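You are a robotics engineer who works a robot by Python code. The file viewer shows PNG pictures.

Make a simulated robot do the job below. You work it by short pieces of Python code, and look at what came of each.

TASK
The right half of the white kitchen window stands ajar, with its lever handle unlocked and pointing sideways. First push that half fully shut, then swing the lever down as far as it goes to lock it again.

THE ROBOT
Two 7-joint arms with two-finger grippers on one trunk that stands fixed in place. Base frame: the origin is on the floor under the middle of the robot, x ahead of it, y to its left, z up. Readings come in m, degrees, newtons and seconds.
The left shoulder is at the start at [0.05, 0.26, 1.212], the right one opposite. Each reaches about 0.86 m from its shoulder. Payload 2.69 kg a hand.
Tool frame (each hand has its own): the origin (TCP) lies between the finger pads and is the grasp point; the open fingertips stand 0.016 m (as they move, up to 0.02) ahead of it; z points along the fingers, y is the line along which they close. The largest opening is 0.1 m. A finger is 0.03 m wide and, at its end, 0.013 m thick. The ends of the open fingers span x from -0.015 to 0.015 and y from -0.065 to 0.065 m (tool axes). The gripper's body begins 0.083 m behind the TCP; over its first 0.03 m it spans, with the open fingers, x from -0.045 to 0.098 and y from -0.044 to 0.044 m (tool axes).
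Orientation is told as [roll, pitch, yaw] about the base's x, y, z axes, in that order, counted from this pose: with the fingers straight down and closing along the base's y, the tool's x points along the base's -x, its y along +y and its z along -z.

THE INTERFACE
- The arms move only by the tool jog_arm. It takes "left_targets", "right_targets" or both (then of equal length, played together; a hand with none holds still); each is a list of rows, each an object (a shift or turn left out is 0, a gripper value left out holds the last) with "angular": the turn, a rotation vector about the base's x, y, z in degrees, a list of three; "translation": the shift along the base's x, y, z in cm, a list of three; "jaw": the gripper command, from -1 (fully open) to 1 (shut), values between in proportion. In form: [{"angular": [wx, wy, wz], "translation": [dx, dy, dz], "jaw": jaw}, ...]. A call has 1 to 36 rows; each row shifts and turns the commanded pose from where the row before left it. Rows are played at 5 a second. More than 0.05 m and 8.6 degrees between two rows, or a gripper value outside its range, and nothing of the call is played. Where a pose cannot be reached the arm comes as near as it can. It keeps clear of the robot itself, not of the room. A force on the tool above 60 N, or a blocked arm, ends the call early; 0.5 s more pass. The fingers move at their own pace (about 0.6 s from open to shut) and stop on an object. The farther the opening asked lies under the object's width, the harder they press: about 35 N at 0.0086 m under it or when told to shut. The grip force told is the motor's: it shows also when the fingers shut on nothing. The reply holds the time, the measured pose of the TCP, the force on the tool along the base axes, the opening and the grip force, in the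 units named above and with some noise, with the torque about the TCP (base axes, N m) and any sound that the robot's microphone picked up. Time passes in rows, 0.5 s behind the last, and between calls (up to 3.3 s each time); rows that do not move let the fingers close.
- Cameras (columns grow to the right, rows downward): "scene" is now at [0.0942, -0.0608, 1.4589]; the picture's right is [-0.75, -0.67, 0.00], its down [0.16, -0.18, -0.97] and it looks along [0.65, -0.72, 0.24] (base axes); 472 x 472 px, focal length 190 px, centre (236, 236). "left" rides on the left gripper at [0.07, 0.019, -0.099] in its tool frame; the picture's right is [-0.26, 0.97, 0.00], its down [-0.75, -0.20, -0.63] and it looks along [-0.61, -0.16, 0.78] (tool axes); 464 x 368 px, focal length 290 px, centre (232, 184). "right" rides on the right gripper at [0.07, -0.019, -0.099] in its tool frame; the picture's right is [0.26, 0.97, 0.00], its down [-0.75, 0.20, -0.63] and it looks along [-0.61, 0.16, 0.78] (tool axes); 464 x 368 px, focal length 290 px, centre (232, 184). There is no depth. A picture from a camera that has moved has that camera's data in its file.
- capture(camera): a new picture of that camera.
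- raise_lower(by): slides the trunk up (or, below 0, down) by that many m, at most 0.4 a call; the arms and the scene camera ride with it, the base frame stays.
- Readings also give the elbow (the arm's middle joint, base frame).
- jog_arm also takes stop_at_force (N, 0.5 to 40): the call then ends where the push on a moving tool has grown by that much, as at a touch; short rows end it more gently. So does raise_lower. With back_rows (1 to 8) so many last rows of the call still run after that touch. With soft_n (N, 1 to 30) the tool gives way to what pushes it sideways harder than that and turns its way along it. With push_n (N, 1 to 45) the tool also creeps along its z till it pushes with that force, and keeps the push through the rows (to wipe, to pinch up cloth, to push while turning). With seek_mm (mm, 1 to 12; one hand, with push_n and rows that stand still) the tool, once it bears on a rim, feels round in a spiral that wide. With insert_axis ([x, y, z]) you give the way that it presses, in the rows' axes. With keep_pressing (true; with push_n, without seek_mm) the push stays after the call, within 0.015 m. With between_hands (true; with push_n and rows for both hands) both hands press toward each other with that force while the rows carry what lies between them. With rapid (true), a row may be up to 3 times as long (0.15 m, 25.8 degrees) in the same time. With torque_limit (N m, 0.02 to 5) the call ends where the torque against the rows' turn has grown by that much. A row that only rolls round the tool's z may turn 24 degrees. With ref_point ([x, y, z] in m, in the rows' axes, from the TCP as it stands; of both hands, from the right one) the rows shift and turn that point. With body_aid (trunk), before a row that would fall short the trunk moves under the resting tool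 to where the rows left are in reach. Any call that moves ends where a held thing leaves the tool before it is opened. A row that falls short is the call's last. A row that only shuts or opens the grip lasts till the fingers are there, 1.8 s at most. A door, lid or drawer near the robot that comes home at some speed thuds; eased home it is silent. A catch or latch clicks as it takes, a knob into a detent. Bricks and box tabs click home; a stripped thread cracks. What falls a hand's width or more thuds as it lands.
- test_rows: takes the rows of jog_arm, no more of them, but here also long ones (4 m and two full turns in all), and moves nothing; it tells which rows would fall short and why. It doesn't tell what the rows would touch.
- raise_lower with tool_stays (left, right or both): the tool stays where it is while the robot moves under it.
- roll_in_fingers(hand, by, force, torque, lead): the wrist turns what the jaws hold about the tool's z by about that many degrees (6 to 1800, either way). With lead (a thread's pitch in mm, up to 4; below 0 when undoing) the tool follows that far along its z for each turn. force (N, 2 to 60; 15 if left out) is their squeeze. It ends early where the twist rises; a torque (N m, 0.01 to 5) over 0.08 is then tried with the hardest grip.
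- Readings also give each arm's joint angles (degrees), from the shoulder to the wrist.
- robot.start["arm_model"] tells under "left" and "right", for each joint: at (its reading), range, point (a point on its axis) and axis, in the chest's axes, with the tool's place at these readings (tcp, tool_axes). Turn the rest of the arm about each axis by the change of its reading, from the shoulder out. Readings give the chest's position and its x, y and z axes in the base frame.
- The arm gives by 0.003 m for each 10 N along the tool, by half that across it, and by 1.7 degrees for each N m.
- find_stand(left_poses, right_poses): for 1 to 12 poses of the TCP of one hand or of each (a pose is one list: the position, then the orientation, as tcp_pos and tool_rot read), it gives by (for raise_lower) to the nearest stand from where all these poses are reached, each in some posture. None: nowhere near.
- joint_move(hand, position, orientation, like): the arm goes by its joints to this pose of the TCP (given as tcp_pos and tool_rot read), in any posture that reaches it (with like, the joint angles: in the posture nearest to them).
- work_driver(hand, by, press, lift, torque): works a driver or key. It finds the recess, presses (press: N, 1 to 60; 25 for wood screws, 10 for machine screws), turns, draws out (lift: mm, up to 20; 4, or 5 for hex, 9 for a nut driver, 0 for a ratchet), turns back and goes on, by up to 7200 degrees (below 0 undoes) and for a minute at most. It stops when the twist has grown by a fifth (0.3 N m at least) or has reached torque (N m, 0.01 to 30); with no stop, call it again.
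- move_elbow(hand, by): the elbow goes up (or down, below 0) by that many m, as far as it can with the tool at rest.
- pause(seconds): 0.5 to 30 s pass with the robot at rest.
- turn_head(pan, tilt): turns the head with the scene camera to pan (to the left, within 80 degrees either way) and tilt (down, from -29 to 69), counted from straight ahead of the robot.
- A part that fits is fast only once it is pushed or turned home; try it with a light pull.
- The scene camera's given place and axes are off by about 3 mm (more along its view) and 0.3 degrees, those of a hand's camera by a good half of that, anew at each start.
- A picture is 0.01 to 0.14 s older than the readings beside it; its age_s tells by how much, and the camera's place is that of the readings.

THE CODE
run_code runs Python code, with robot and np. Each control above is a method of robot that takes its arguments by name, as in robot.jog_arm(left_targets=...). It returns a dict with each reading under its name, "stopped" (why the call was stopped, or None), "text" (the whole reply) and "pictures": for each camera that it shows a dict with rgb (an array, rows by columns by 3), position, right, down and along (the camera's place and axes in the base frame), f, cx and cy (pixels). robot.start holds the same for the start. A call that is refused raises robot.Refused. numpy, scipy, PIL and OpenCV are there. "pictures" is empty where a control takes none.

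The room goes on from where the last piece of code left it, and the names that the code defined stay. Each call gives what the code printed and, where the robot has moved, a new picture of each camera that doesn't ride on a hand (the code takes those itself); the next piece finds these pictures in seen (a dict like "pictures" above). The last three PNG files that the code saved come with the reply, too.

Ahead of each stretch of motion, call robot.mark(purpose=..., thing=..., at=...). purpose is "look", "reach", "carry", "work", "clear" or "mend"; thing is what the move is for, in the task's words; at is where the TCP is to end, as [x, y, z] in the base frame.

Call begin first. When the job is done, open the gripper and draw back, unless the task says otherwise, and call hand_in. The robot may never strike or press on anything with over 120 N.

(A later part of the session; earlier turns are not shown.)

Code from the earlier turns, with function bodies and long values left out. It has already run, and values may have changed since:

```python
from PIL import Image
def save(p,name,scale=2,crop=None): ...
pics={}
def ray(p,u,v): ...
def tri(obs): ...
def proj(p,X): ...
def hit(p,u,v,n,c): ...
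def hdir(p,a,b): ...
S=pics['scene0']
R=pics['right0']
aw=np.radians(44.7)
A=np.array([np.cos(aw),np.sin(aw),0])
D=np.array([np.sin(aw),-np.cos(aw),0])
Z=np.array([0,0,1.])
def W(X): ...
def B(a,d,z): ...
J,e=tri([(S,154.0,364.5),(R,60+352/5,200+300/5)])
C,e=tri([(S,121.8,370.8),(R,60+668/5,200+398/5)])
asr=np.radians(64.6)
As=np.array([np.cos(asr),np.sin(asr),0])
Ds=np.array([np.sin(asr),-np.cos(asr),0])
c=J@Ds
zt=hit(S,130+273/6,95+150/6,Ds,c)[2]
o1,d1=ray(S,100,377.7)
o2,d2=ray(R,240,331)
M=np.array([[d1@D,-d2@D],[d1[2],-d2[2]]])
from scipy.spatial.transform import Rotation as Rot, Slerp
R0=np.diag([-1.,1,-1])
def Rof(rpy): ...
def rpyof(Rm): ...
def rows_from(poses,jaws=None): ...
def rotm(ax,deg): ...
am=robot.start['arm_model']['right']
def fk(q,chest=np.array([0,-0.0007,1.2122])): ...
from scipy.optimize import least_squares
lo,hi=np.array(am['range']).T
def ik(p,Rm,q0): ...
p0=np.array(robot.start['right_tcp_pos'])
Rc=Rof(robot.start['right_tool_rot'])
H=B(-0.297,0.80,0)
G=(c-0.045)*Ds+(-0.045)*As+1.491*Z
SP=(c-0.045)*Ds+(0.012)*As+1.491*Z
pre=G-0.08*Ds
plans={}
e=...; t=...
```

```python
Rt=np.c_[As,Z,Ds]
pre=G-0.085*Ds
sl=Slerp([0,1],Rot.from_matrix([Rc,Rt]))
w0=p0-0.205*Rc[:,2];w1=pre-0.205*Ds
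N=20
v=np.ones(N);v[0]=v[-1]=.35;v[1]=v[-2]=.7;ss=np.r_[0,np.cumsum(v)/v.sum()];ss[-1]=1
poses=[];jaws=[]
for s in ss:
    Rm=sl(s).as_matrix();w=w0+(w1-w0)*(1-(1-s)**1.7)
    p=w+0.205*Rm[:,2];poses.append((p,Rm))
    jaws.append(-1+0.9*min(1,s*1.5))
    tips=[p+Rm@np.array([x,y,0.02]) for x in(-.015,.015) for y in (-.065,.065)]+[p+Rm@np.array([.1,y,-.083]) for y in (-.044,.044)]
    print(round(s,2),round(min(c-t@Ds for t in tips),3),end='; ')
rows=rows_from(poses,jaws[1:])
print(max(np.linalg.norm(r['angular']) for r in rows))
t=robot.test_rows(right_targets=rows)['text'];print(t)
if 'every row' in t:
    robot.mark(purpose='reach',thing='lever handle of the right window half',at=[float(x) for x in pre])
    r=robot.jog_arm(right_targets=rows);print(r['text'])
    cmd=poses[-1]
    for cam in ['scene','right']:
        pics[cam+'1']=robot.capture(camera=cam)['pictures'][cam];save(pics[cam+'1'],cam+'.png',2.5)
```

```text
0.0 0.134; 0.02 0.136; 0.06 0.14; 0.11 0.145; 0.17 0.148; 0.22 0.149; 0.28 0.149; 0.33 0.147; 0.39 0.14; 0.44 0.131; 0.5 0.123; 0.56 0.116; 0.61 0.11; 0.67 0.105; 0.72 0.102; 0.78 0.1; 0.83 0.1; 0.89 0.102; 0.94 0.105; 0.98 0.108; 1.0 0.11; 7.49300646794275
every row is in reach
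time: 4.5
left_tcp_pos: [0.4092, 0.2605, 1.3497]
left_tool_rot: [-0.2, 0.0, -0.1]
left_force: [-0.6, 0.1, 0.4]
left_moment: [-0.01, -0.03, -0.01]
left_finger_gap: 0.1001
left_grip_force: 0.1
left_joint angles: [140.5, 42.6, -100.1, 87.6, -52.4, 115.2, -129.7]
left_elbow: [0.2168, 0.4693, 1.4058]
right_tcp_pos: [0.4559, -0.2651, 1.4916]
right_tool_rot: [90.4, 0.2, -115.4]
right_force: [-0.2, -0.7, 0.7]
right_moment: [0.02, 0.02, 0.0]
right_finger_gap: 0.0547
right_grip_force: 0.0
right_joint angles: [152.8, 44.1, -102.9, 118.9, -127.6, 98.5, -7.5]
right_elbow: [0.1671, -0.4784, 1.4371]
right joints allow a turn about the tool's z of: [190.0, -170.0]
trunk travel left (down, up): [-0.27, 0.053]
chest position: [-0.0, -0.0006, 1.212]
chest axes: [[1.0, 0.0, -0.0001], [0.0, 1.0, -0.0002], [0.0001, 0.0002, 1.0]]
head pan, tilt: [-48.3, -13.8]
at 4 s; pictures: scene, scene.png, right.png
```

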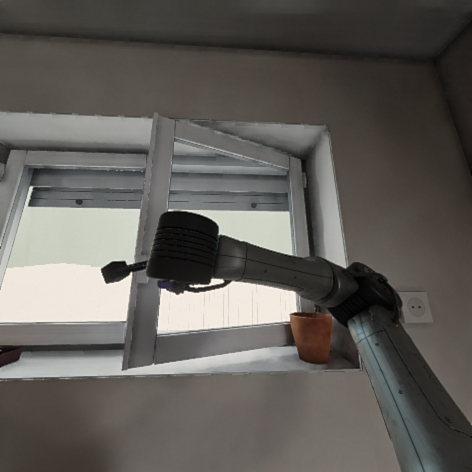

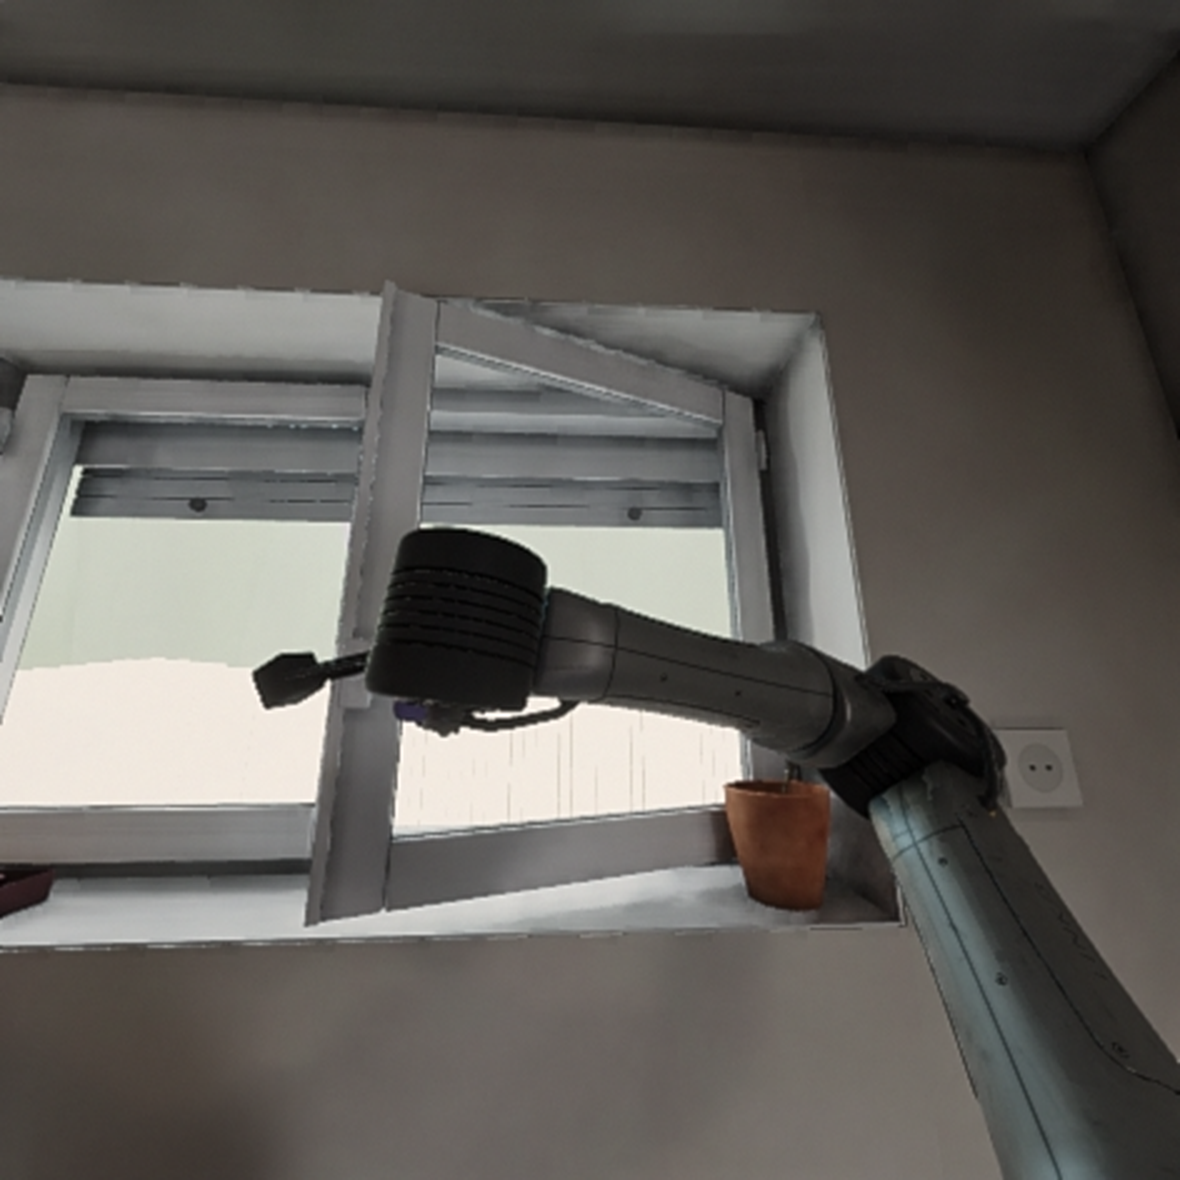

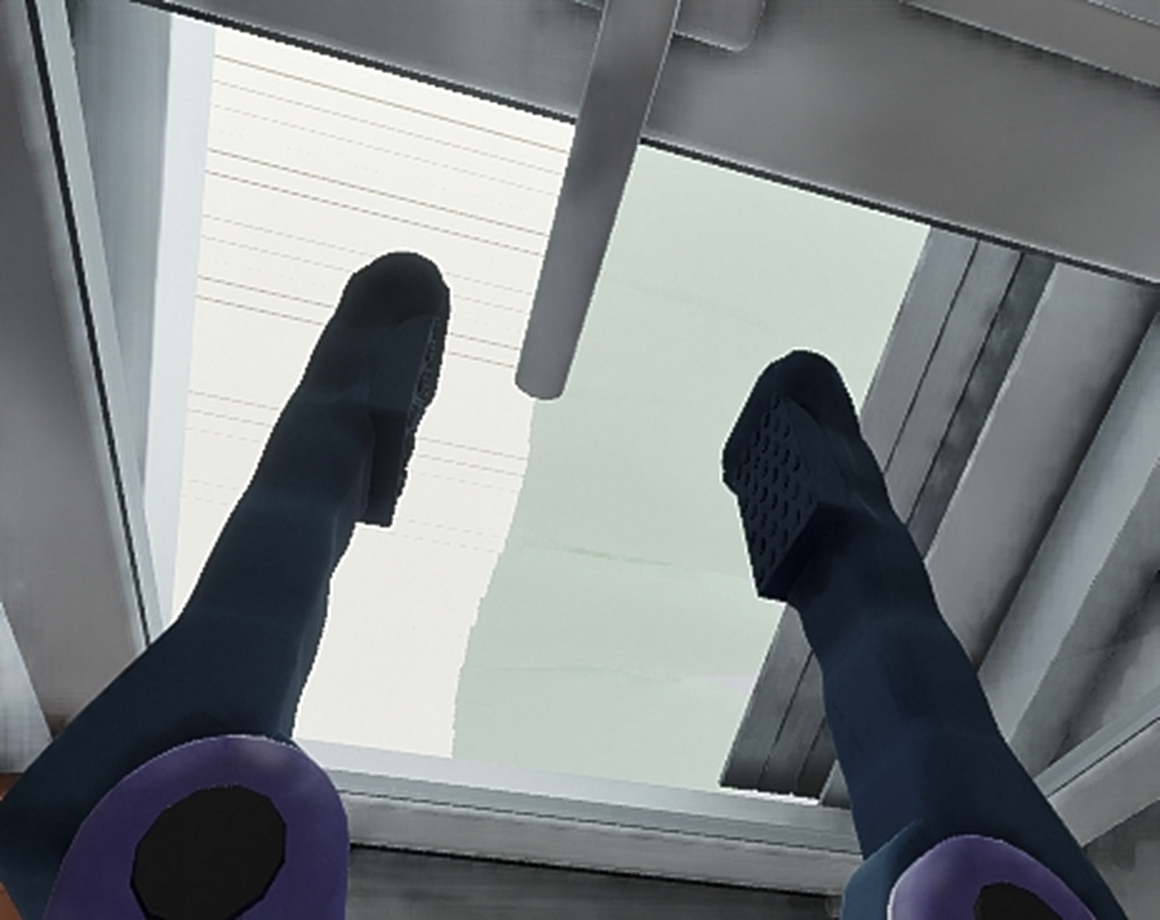

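```python
import cv2
R1=pics['right1'];S1=pics['scene1']
def SW(X): return np.array([X@As,c-X@Ds,X[2]])
print('cam',SW(R1['position']))
def rect(p,org,ex,ey,xr,yr,res=0.0003):
    xs=np.arange(xr[0],xr[1],res);ys=np.arange(yr[0],yr[1],res)
    X=org+xs[None,:,None]*ex+ys[:,None,None]*ey-p['position']
    z=X@p['along'];u=p['cx']+p['f']*(X@p['right'])/z-.5;v=p['cy']+p['f']*(X@p['down'])/z-.5
    u[z<=0]=-9
    return cv2.remap(np.asarray(p['rgb']).astype(np.uint8),u.astype(np.float32),v.astype(np.float32),cv2.INTER_CUBIC)
# lever edges
e1=[(604/2.5,0),(517/2.5,378/2.5)];e2=[(682/2.5,0),(564/2.5,390/2.5)]
ns=[np.cross(ray(R1,*e[0])[1],ray(R1,*e[1])[1]) for e in (e1,e2)];ns=[n/np.linalg.norm(n) for n in ns]
ax=np.cross(*ns);print('ang width',np.linalg.norm(ax));ax/=np.linalg.norm(ax);print(ax,np.degrees(np.arctan2(ax[1],ax[0])))
for off in [0.03,0.04,0.05,0.06]:
    print(off,[SW(hit(R1,*uv,Ds,c-off)) for uv in e1+e2])
for off in [0,0.01,0.015]:
    print('plate tr',off,SW(hit(R1,748/2.5,54/2.5,Ds,c-off)),SW(hit(S,110+325/8,230+205/8,Ds,c-off)))
print(SW(tri([(R1,748/2.5,54/2.5),(S,110+325/8,230+205/8)])[0]))
print('stile edge',SW(hit(R1,640/2.5,136/2.5,Ds,c)),SW(hit(R1,1159/2.5,281/2.5,Ds,c)),SW(hit(R1,200/2.5,12/2.5,Ds,c)))
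print('strip edge',SW(hit(R1,903/2.5,2/2.5,Ds,c-.01)),SW(hit(R1,1159/2.5,88/2.5,Ds,c-.01)))
org=(c-0.045)*Ds+1.491*Z
a=rect(R1,org,-As,-Z,(-.06,.15),(-.07,.07));b=rect(S,org,-As,-Z,(-.06,.15),(-.07,.07))
Image.fromarray(np.vstack([a,np.clip(b*1.6,0,255).astype(np.uint8)])).save('a.png')
```

```text
cam [0.027  0.2284 1.4712]
ang width 0.09039889832853039
[-0.2615 -0.9649  0.0227] -105.1651055553258
0.03 [array([0.0057, 0.03  , 1.4839]), array([-0.1012,  0.03  ,  1.4852]), array([0.0103, 0.03  , 1.5015]), array([-0.102,  0.03 ,  1.501])]
0.04 [array([0.0067, 0.04  , 1.4833]), array([-0.0948,  0.04  ,  1.4845]), array([0.0111, 0.04  , 1.5   ]), array([-0.0955,  0.04  ,  1.4995])]
0.05 [array([0.0078, 0.05  , 1.4827]), array([-0.0883,  0.05  ,  1.4838]), array([0.012 , 0.05  , 1.4984]), array([-0.089,  0.05 ,  1.498])]
0.06 [array([0.0089, 0.06  , 1.482 ]), array([-0.0818,  0.06  ,  1.4831]), array([0.0128, 0.06  , 1.4969]), array([-0.0825,  0.06  ,  1.4965])]
plate tr 0 [0.0003 0.     1.5283] [-0.0017  0.      1.5285]
plate tr 0.01 [0.0014 0.01   1.5258] [-0.0019  0.01    1.5272]
plate tr 0.015 [0.002  0.015  1.5245] [-0.002   0.015   1.5266]
[-0.0011 -0.0088  1.53  ]
stile edge [-0.028   0.      1.5057] [-0.028   0.      1.6906] [-0.0277 -0.      1.3814]
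strip edge [0.0225 0.01   1.5597] [0.0223 0.01   1.6386]
at 4 s; pictures: a.png
```

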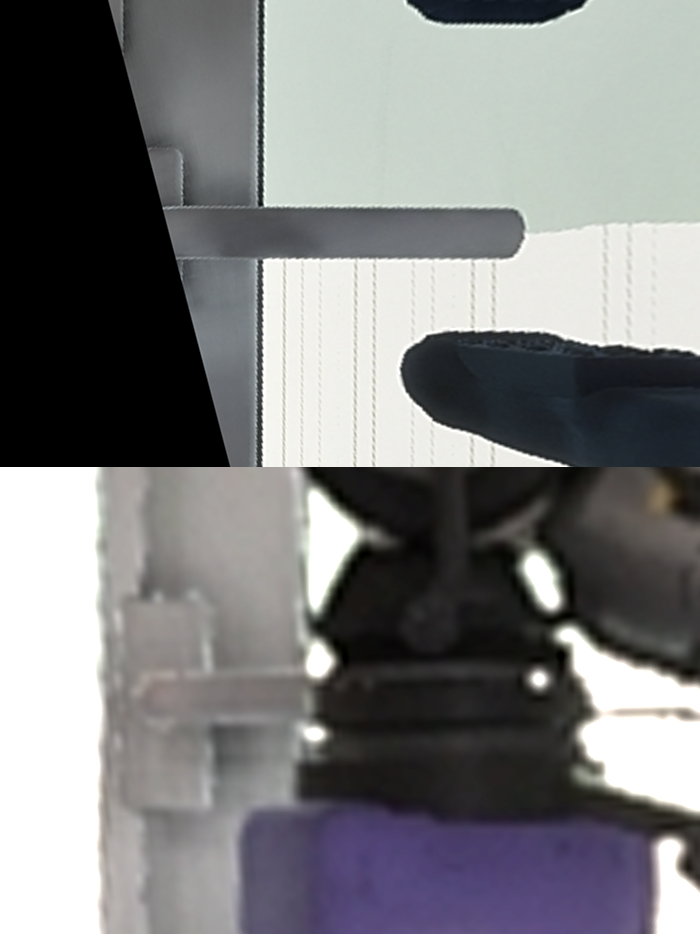

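```python
def SB(s,off,z): return s*As+(c-off)*Ds+z*Z
def ease(N):
    v=np.ones(N)
    if N>=5: v[0]=v[-1]=.35;v[1]=v[-2]=.75
    elif N>=3: v[0]=v[-1]=.5
    ss=np.r_[0,np.cumsum(v)/v.sum()];ss[-1]=1;return ss
def show(r):
    print('t',r['time'],'stopped',r['stopped'],'W',W(np.array(r['right_tcp_pos'])),'rot',r['right_tool_rot'],'F(a,d,z)',W(np.array(r['right_force'])),'M',W(np.array(r['right_moment'])),'gap',r['right_finger_gap'],r['right_grip_force'],r['right_joint angles'])
    for l in r['text'].split('\n'):
        if not l.startswith(('left_','right_','time','trunk','chest','head','right joints')): print('  >',l)
def snap(k,cams=('right',),sc=2.5):
    for cam in cams:
        pics[cam+k]=robot.capture(camera=cam)['pictures'][cam];save(pics[cam+k],cam+'.png',sc)
tgt=SB(-0.05,0.055,1.491)
poses=[(cmd[0]+(tgt-cmd[0])*s,cmd[1]) for s in ease(6)]
robot.mark(purpose='reach',thing='lever handle of the right window half',at=[float(x) for x in tgt])
r=robot.jog_arm(right_targets=rows_from(poses));show(r);cmd=poses[-1]
snap('2')
R2=pics['right2'];print(SW(R2['position']))
a=rect(R1,org,-As,-Z,(-.06,.15),(-.05,.05),.0002);b=rect(R2,org,-As,-Z,(-.06,.15),(-.05,.05),.0002)
Image.fromarray(np.vstack([a,b])).save('a.png')
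```

```text
t 6.1 stopped None W [0.1586 0.582  1.4906] rot [90.2, 0.1, -115.6] F(a,d,z) [-0.0711 -0.0703 -1.    ] M [-0.0212  0.0072 -0.05  ] gap 0.0547 0.1 [147.0, 46.3, -106.0, 110.7, -134.9, 89.0, -11.4]
[0.0218 0.154  1.4715]
at 6 s; pictures: scene, right.png, a.png
```

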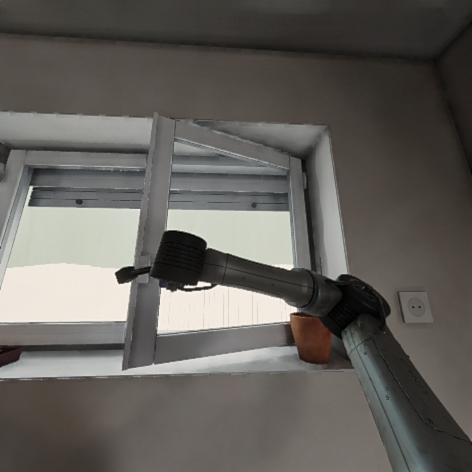

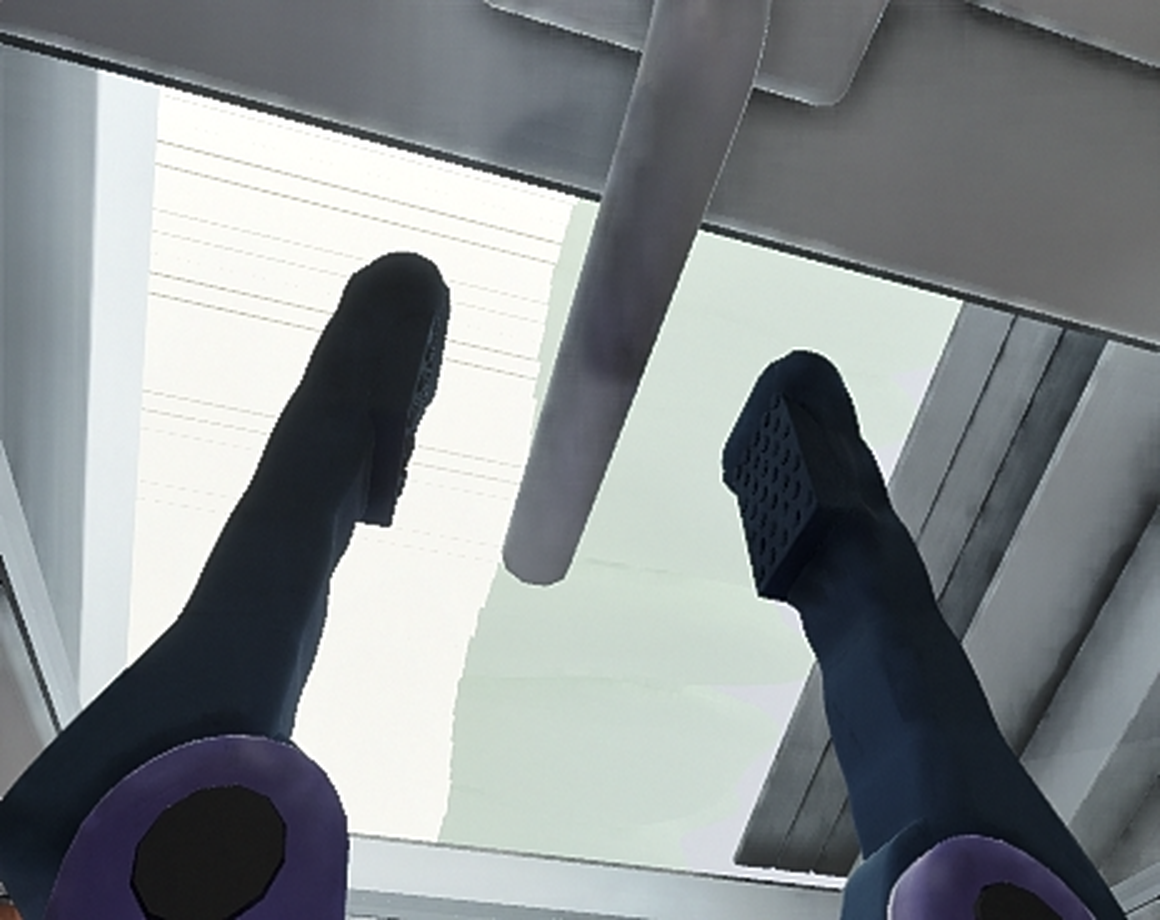

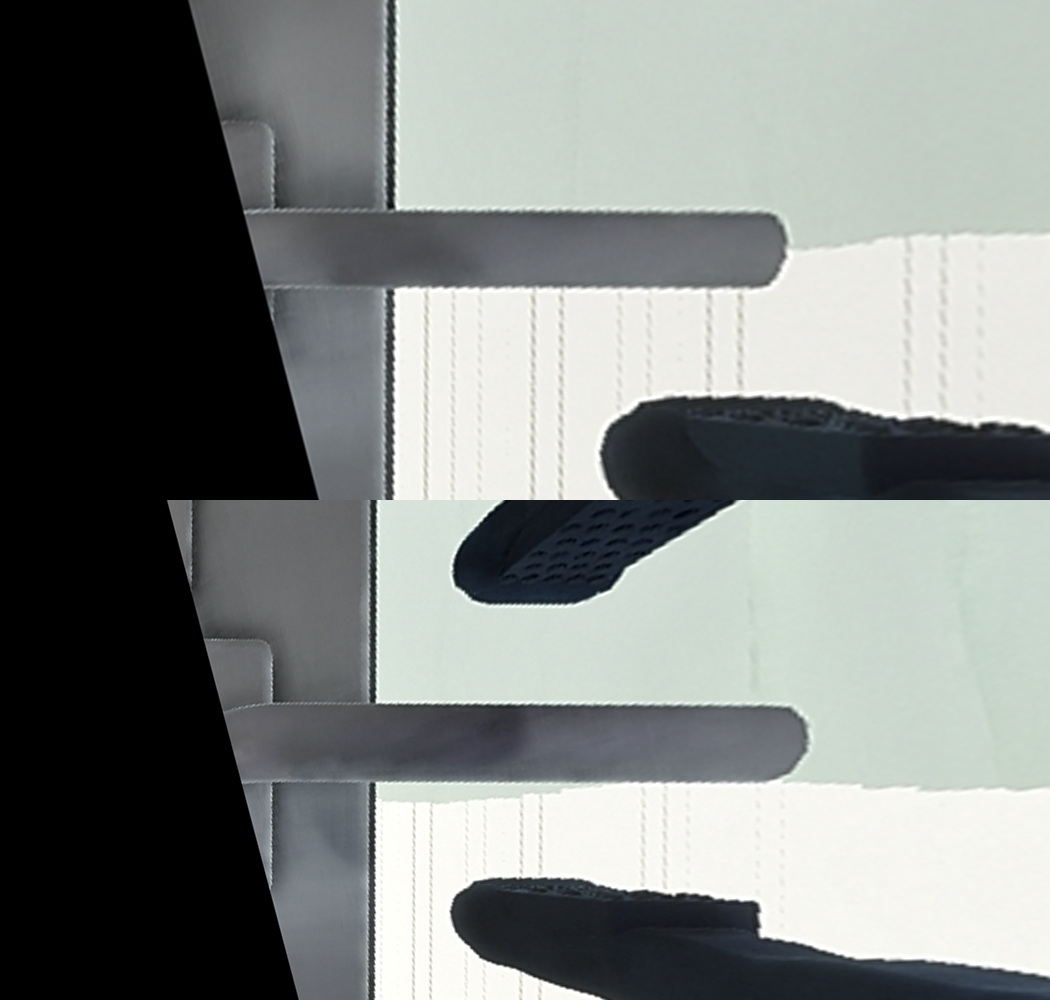

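```python
for nm,a,b in [('end',(540,399),(535,584)),('endlo',(516,380),(503,560)),('endhi',(563,392),(568,572)),('plate',(748,54),(836,110))]:
    X,e=tri([(R1,a[0]/2.5,a[1]/2.5),(R2,b[0]/2.5,b[1]/2.5)]);print(nm,SW(X),e)
for off in [0,.005,.01,.015]:
    print(off,SW(hit(R2,836/2.5,110/2.5,Ds,c-off)),SW(hit(R2,482/2.5,6/2.5,Ds,c-off)), SW(hit(R2,700/2.5,222/2.5,Ds,c-off)),SW(hit(R1,640/2.5,136/2.5,Ds,c-off)))
print(hdir(R2,(735/2.5,860/2.5),(963/2.5,301/2.5)))
print(hdir(R1,(30/2.5,0),(147/2.5,640/2.5)))
S2=seen['scene'];pics['scene2']=S2
o2=(c-0.01)*Ds+1.491*Z
a=rect(S,o2,-As,-Z,(-.05,.05),(-.06,.06),.0002);b=rect(R2,o2,-As,-Z,(-.05,.05),(-.06,.06),.0002)
Image.fromarray(np.hstack([np.clip((a-40.)*2.2,0,255).astype(np.uint8),b])).save('a.png')
```

```text
end [-0.0909  0.0542  1.4917] [array([0.4, 0. ]), array([-0.5, -0. ])]
endlo [-0.0873  0.0525  1.4839] [array([0.7, 0.1]), array([-0.9, -0.1])]
endhi [-0.0887  0.0515  1.498 ] [array([0.5, 0. ]), array([-0.7,  0. ])]
plate [0.0015 0.0137 1.5248] [array([-0.3,  0.5]), array([ 0.5, -0.7])]
0 [-0.0008  0.      1.5299] [-0.0013  0.      1.4596] [-0.0287  0.      1.512 ] [-0.028   0.      1.5057]
0.005 [-0.0001  0.005   1.528 ] [-0.0005  0.005   1.46  ] [-0.027   0.005   1.5107] [-0.0268  0.005   1.5049]
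0.01 [0.0007 0.01   1.5261] [0.0002 0.01   1.4604] [-0.0254  0.01    1.5094] [-0.0256  0.01    1.5042]
0.015 [0.0014 0.015  1.5242] [0.001  0.015  1.4608] [-0.0238  0.015   1.5081] [-0.0244  0.015   1.5034]
(array([ 0.71  ,  0.7042, -0.    ]), np.float64(44.76263162201482))
(array([ 0.4299,  0.9029, -0.    ]), np.float64(64.53873384630892))
at 6 s; pictures: a.png
```

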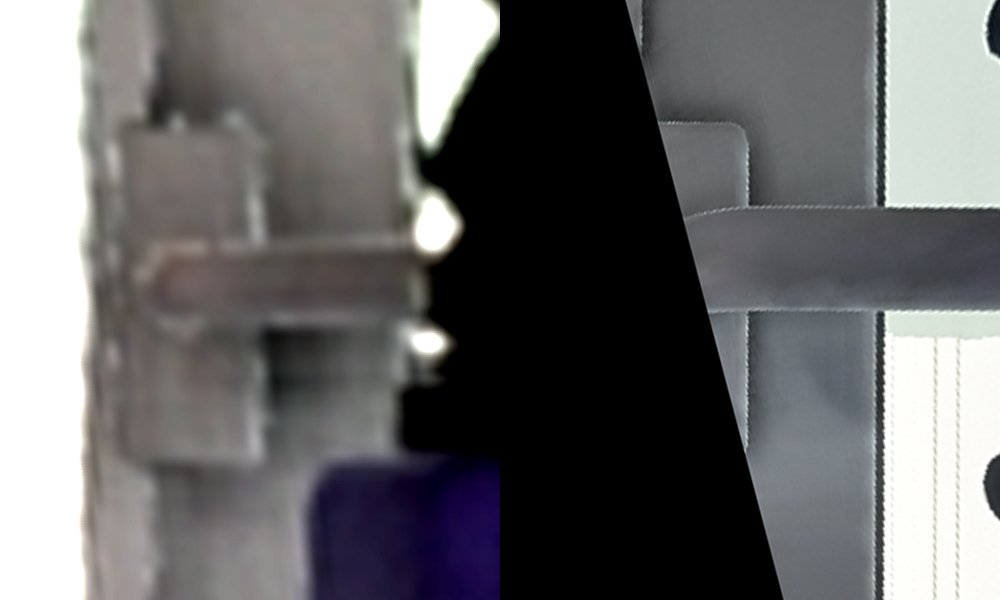

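```python
tgt=SB(-0.05,0.048,1.4913)
robot.mark(purpose='reach',thing='lever handle of the right window half',at=[float(x) for x in tgt])
rows=rows_from([cmd,(tgt,cmd[1])])+[dict(jaw=1.0)]
r=robot.jog_arm(right_targets=rows);show(r);cmd=(tgt,cmd[1])
snap('3')
```

```text
t 7.1 stopped None W [0.1621 0.5885 1.4892] rot [89.9, 0.2, -115.5] F(a,d,z) [-0.8478  0.1459 -0.3   ] M [-0.057  -0.0846 -0.02  ] gap 0.0156 34.6 [147.5, 46.2, -107.3, 109.8, -134.5, 87.6, -11.3]
at 7 s; pictures: scene, right.png
```

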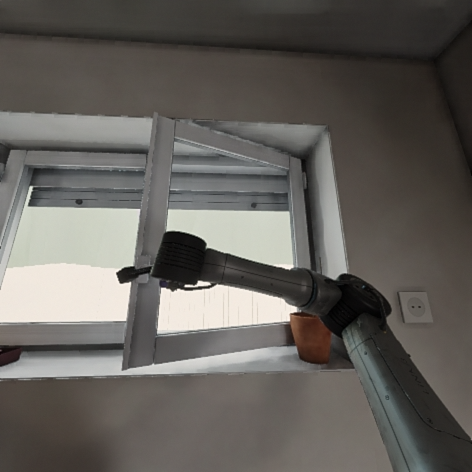

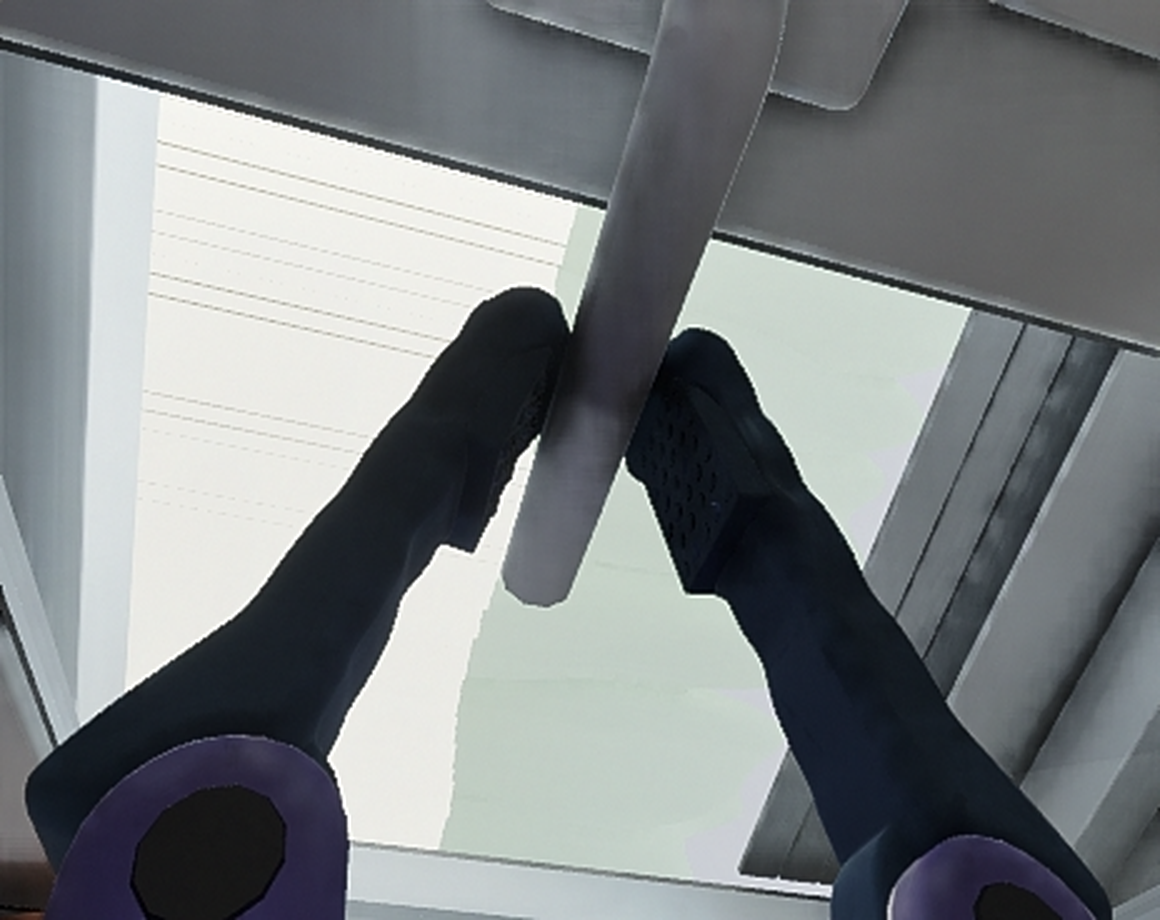

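```python
H=SB(-0.550,0.004,0)
G0=cmd
def arc(t):
    Q=rotm(Z,-t);return (H+Q@(G0[0]-H),Q@G0[1])
robot.mark(purpose='work',thing='right half of the window',at=[float(x) for x in arc(19.9)[0]])
poses=[arc(17*s) for s in ease(12)]
r=robot.jog_arm(right_targets=rows_from(poses));show(r);cmd=poses[-1];print(W(cmd[0]),W(arc(19.9)[0]))
snap('4',('scene','right'))
```

```text
t 9.9 stopped None W [0.2065 0.7294 1.4893] rot [89.8, 0.0, -132.1] F(a,d,z) [ 5.8545 -2.7884 -1.5   ] M [-0.0351  0.0497  0.05  ] gap 0.0156 35.3 [135.7, 32.6, -114.0, 76.4, -142.4, 81.7, -12.1]
[0.2021 0.7317 1.4913] [0.205  0.7569 1.4913]
at 10 s; pictures: scene, scene.png, right.png
```

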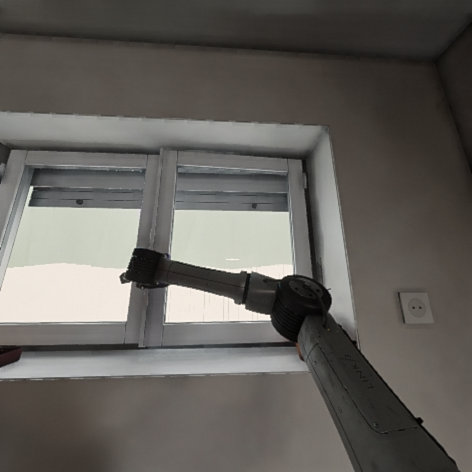

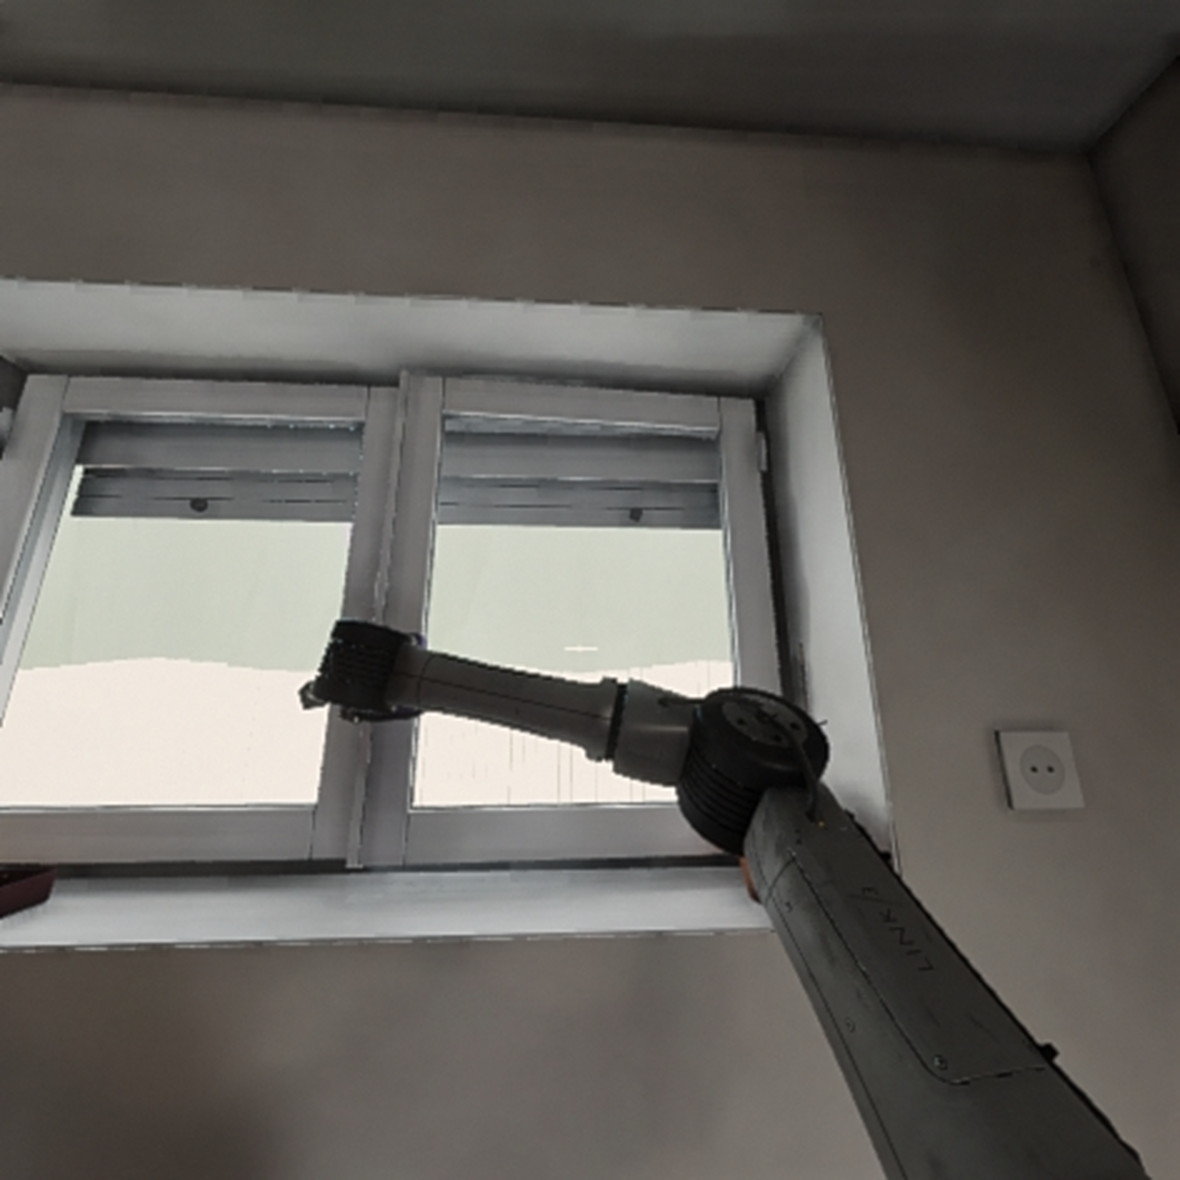

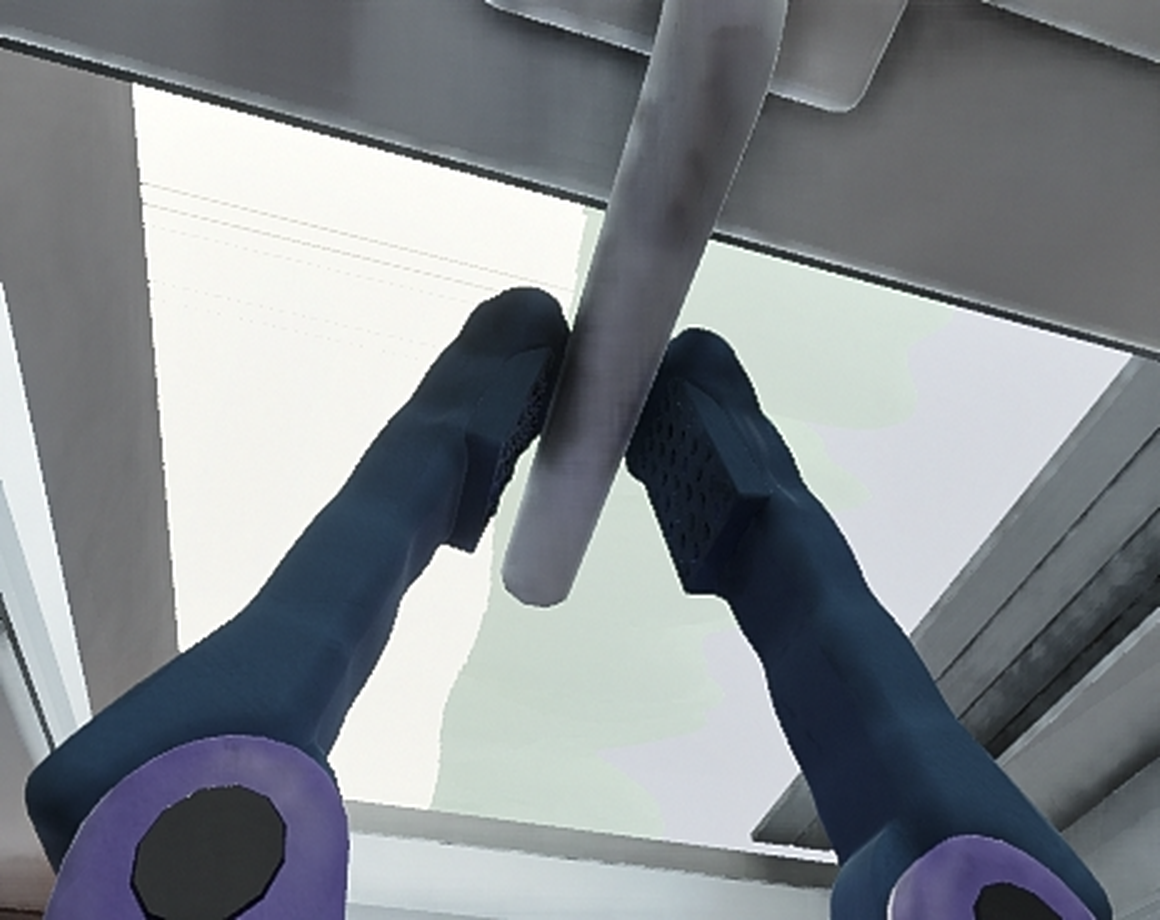

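```python
ts=[17,17.5,18,18.5,19,19.4,19.8,20.1,20.4,20.7,21,21.3,21.6,21.9,22.2]
poses=[(arc(t)[0]+A*0.004*min(1,(t-17)/2.5),arc(min(t,20.1))[1]) for t in ts]
r=robot.jog_arm(right_targets=rows_from(poses),stop_at_force=14);show(r)
snap('5',('scene','right'))
save(pics['scene5'],'a.png',6,(100,130,320,200))
```

```text
t 12.7 stopped stopped in row 12 (right hand): the force on the tool changed by as much as was asked; the commanded pose now lies on the row's line, as far along as the tool got W [0.21   0.7589 1.4901] rot [89.8, -0.1, -135.3] F(a,d,z) [-0.7959 -3.4607  0.5   ] M [ 0.0495 -0.0073 -0.02  ] gap 0.0153 35.0 [132.6, 29.3, -114.5, 67.4, -143.2, 79.6, -13.1]
  > heard: click
  > stopped in row 12 (right hand): the force on the tool changed by as much as was asked; the commanded pose now lies on the row's line, as far along as the tool got
at 13 s; pictures: scene, scene.png, right.png, a.png
```

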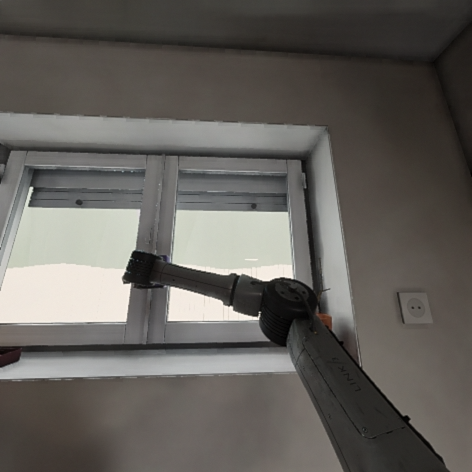

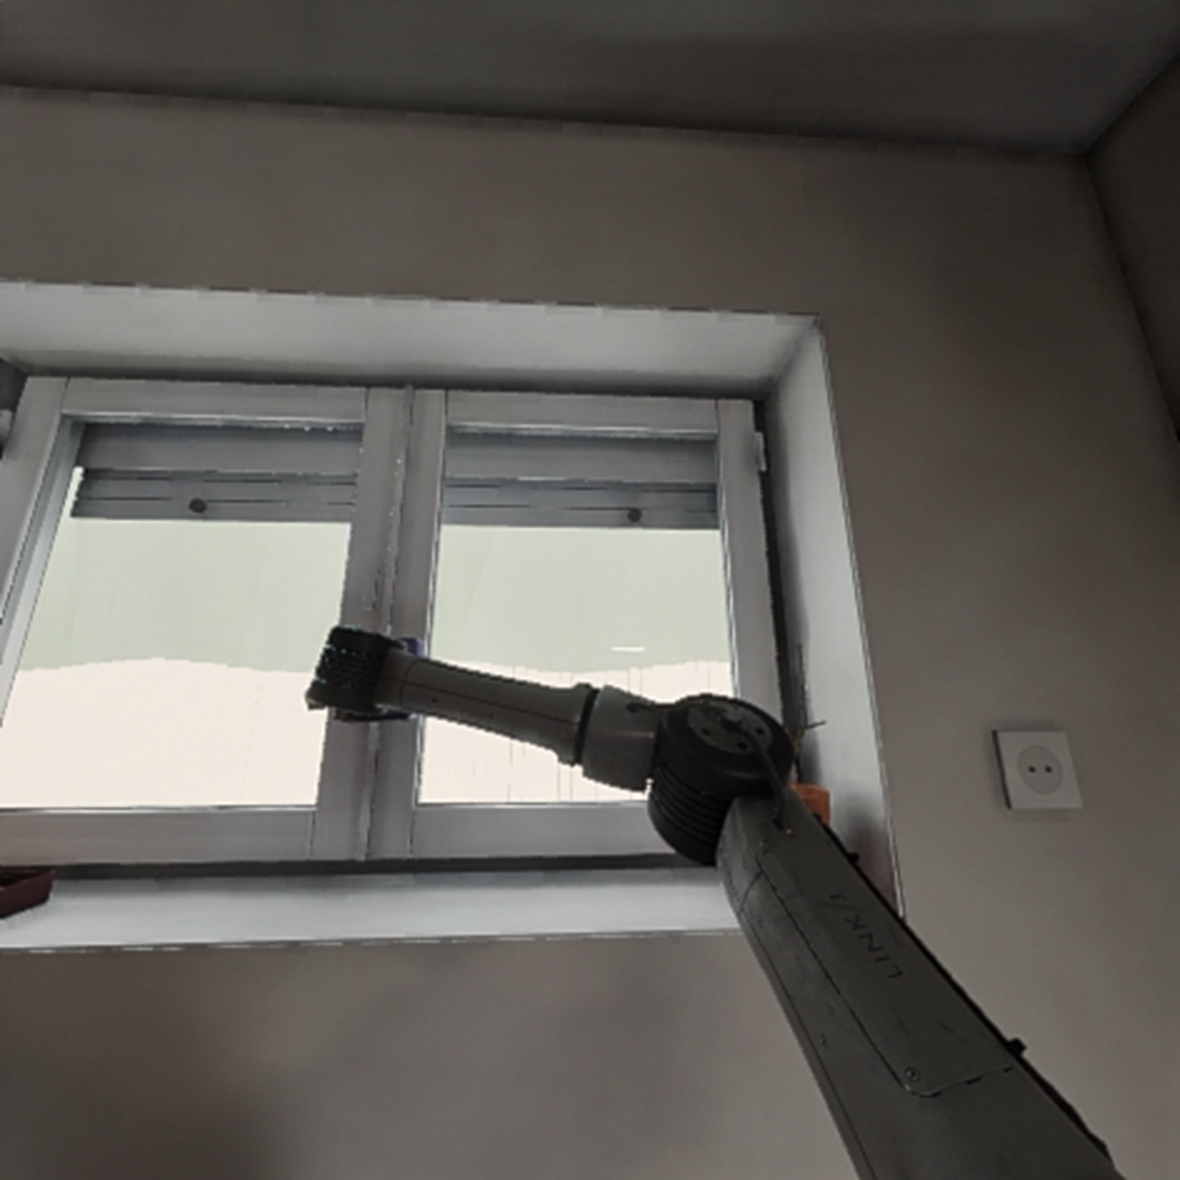

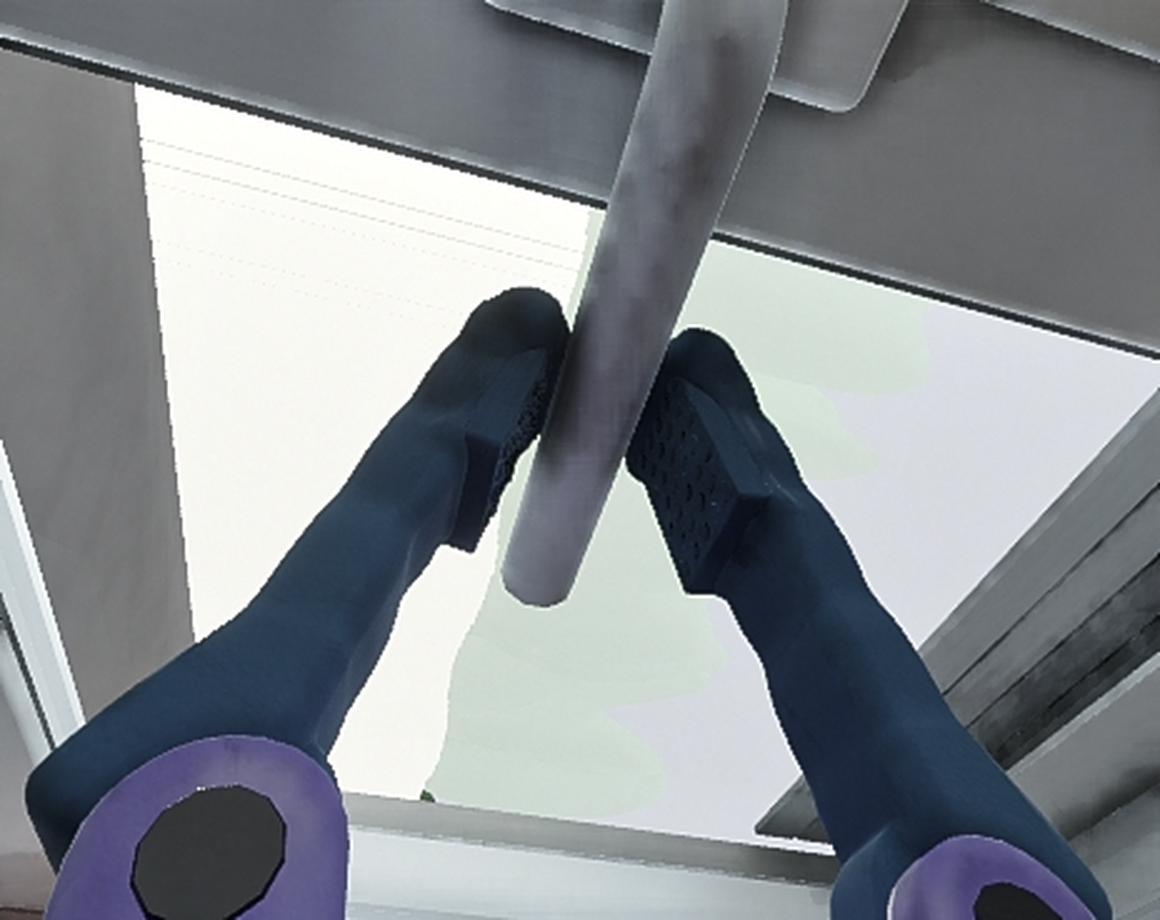

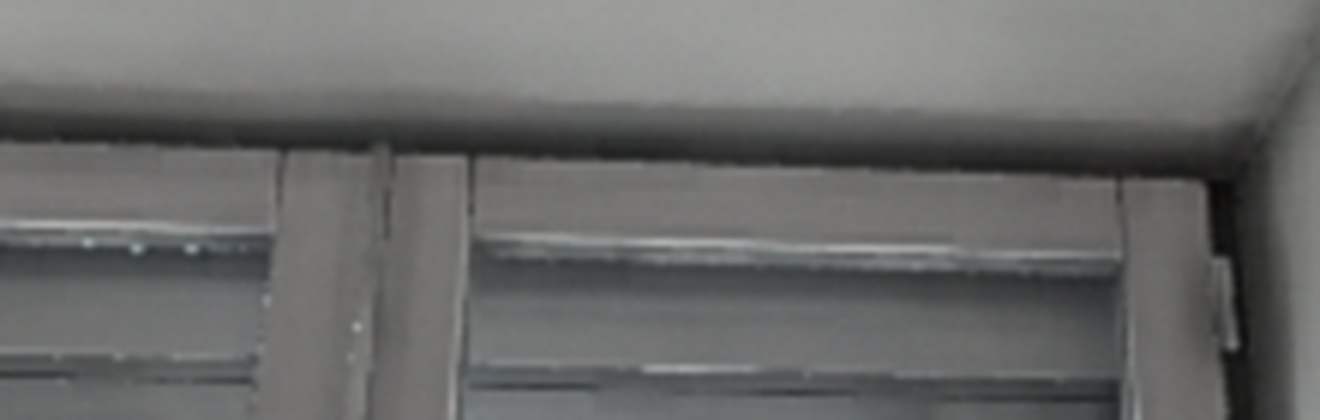

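```python
Pg=np.array(r['right_tcp_pos']);Rg=Rof(r['right_tool_rot'])
PV=Pg+0.0645*A+0.0005*Z
def turn(t):
    Q=rotm(D,t);return (PV+Q@(Pg-PV),Q@Rg)
ts=80*ease(14)
poses=[(turn(t)[0]+(D*0.0015 if i else 0),turn(t)[1]) for i,t in enumerate(ts)]
rows=rows_from(poses)
t=robot.test_rows(right_targets=rows_from(poses+[turn(90),turn(100)]))['text'];print(t)
if 'every row' in t:
    robot.mark(purpose='work',thing='lever handle',at=[float(x) for x in turn(90)[0]])
    r=robot.jog_arm(right_targets=rows,torque_limit=2.5);show(r);print(W(poses[-1][0]),rpyof(poses[-1][1]))
    def ang(r):
        x=Rof(r['right_tool_rot'])[:,0];return np.degrees(np.arctan2(x@Z,x@A))
    print('angle',ang(r))
    snap('6',('scene','right'))
```

```text
every row is in reach
t 15.8 stopped None W [0.2616 0.7581 1.4279] rot [88.5, 79.8, -137.0] F(a,d,z) [-3.015 -8.611  0.   ] M [ 0.0705 -0.0428 -0.06  ] gap 0.0153 35.1 [122.9, 24.6, -110.8, 64.0, -149.4, 81.6, 71.6]
[0.2638 0.7604 1.427 ] [  89.8   79.9 -135.3]
angle 79.80439523306016
at 16 s; pictures: scene, scene.png, right.png
```

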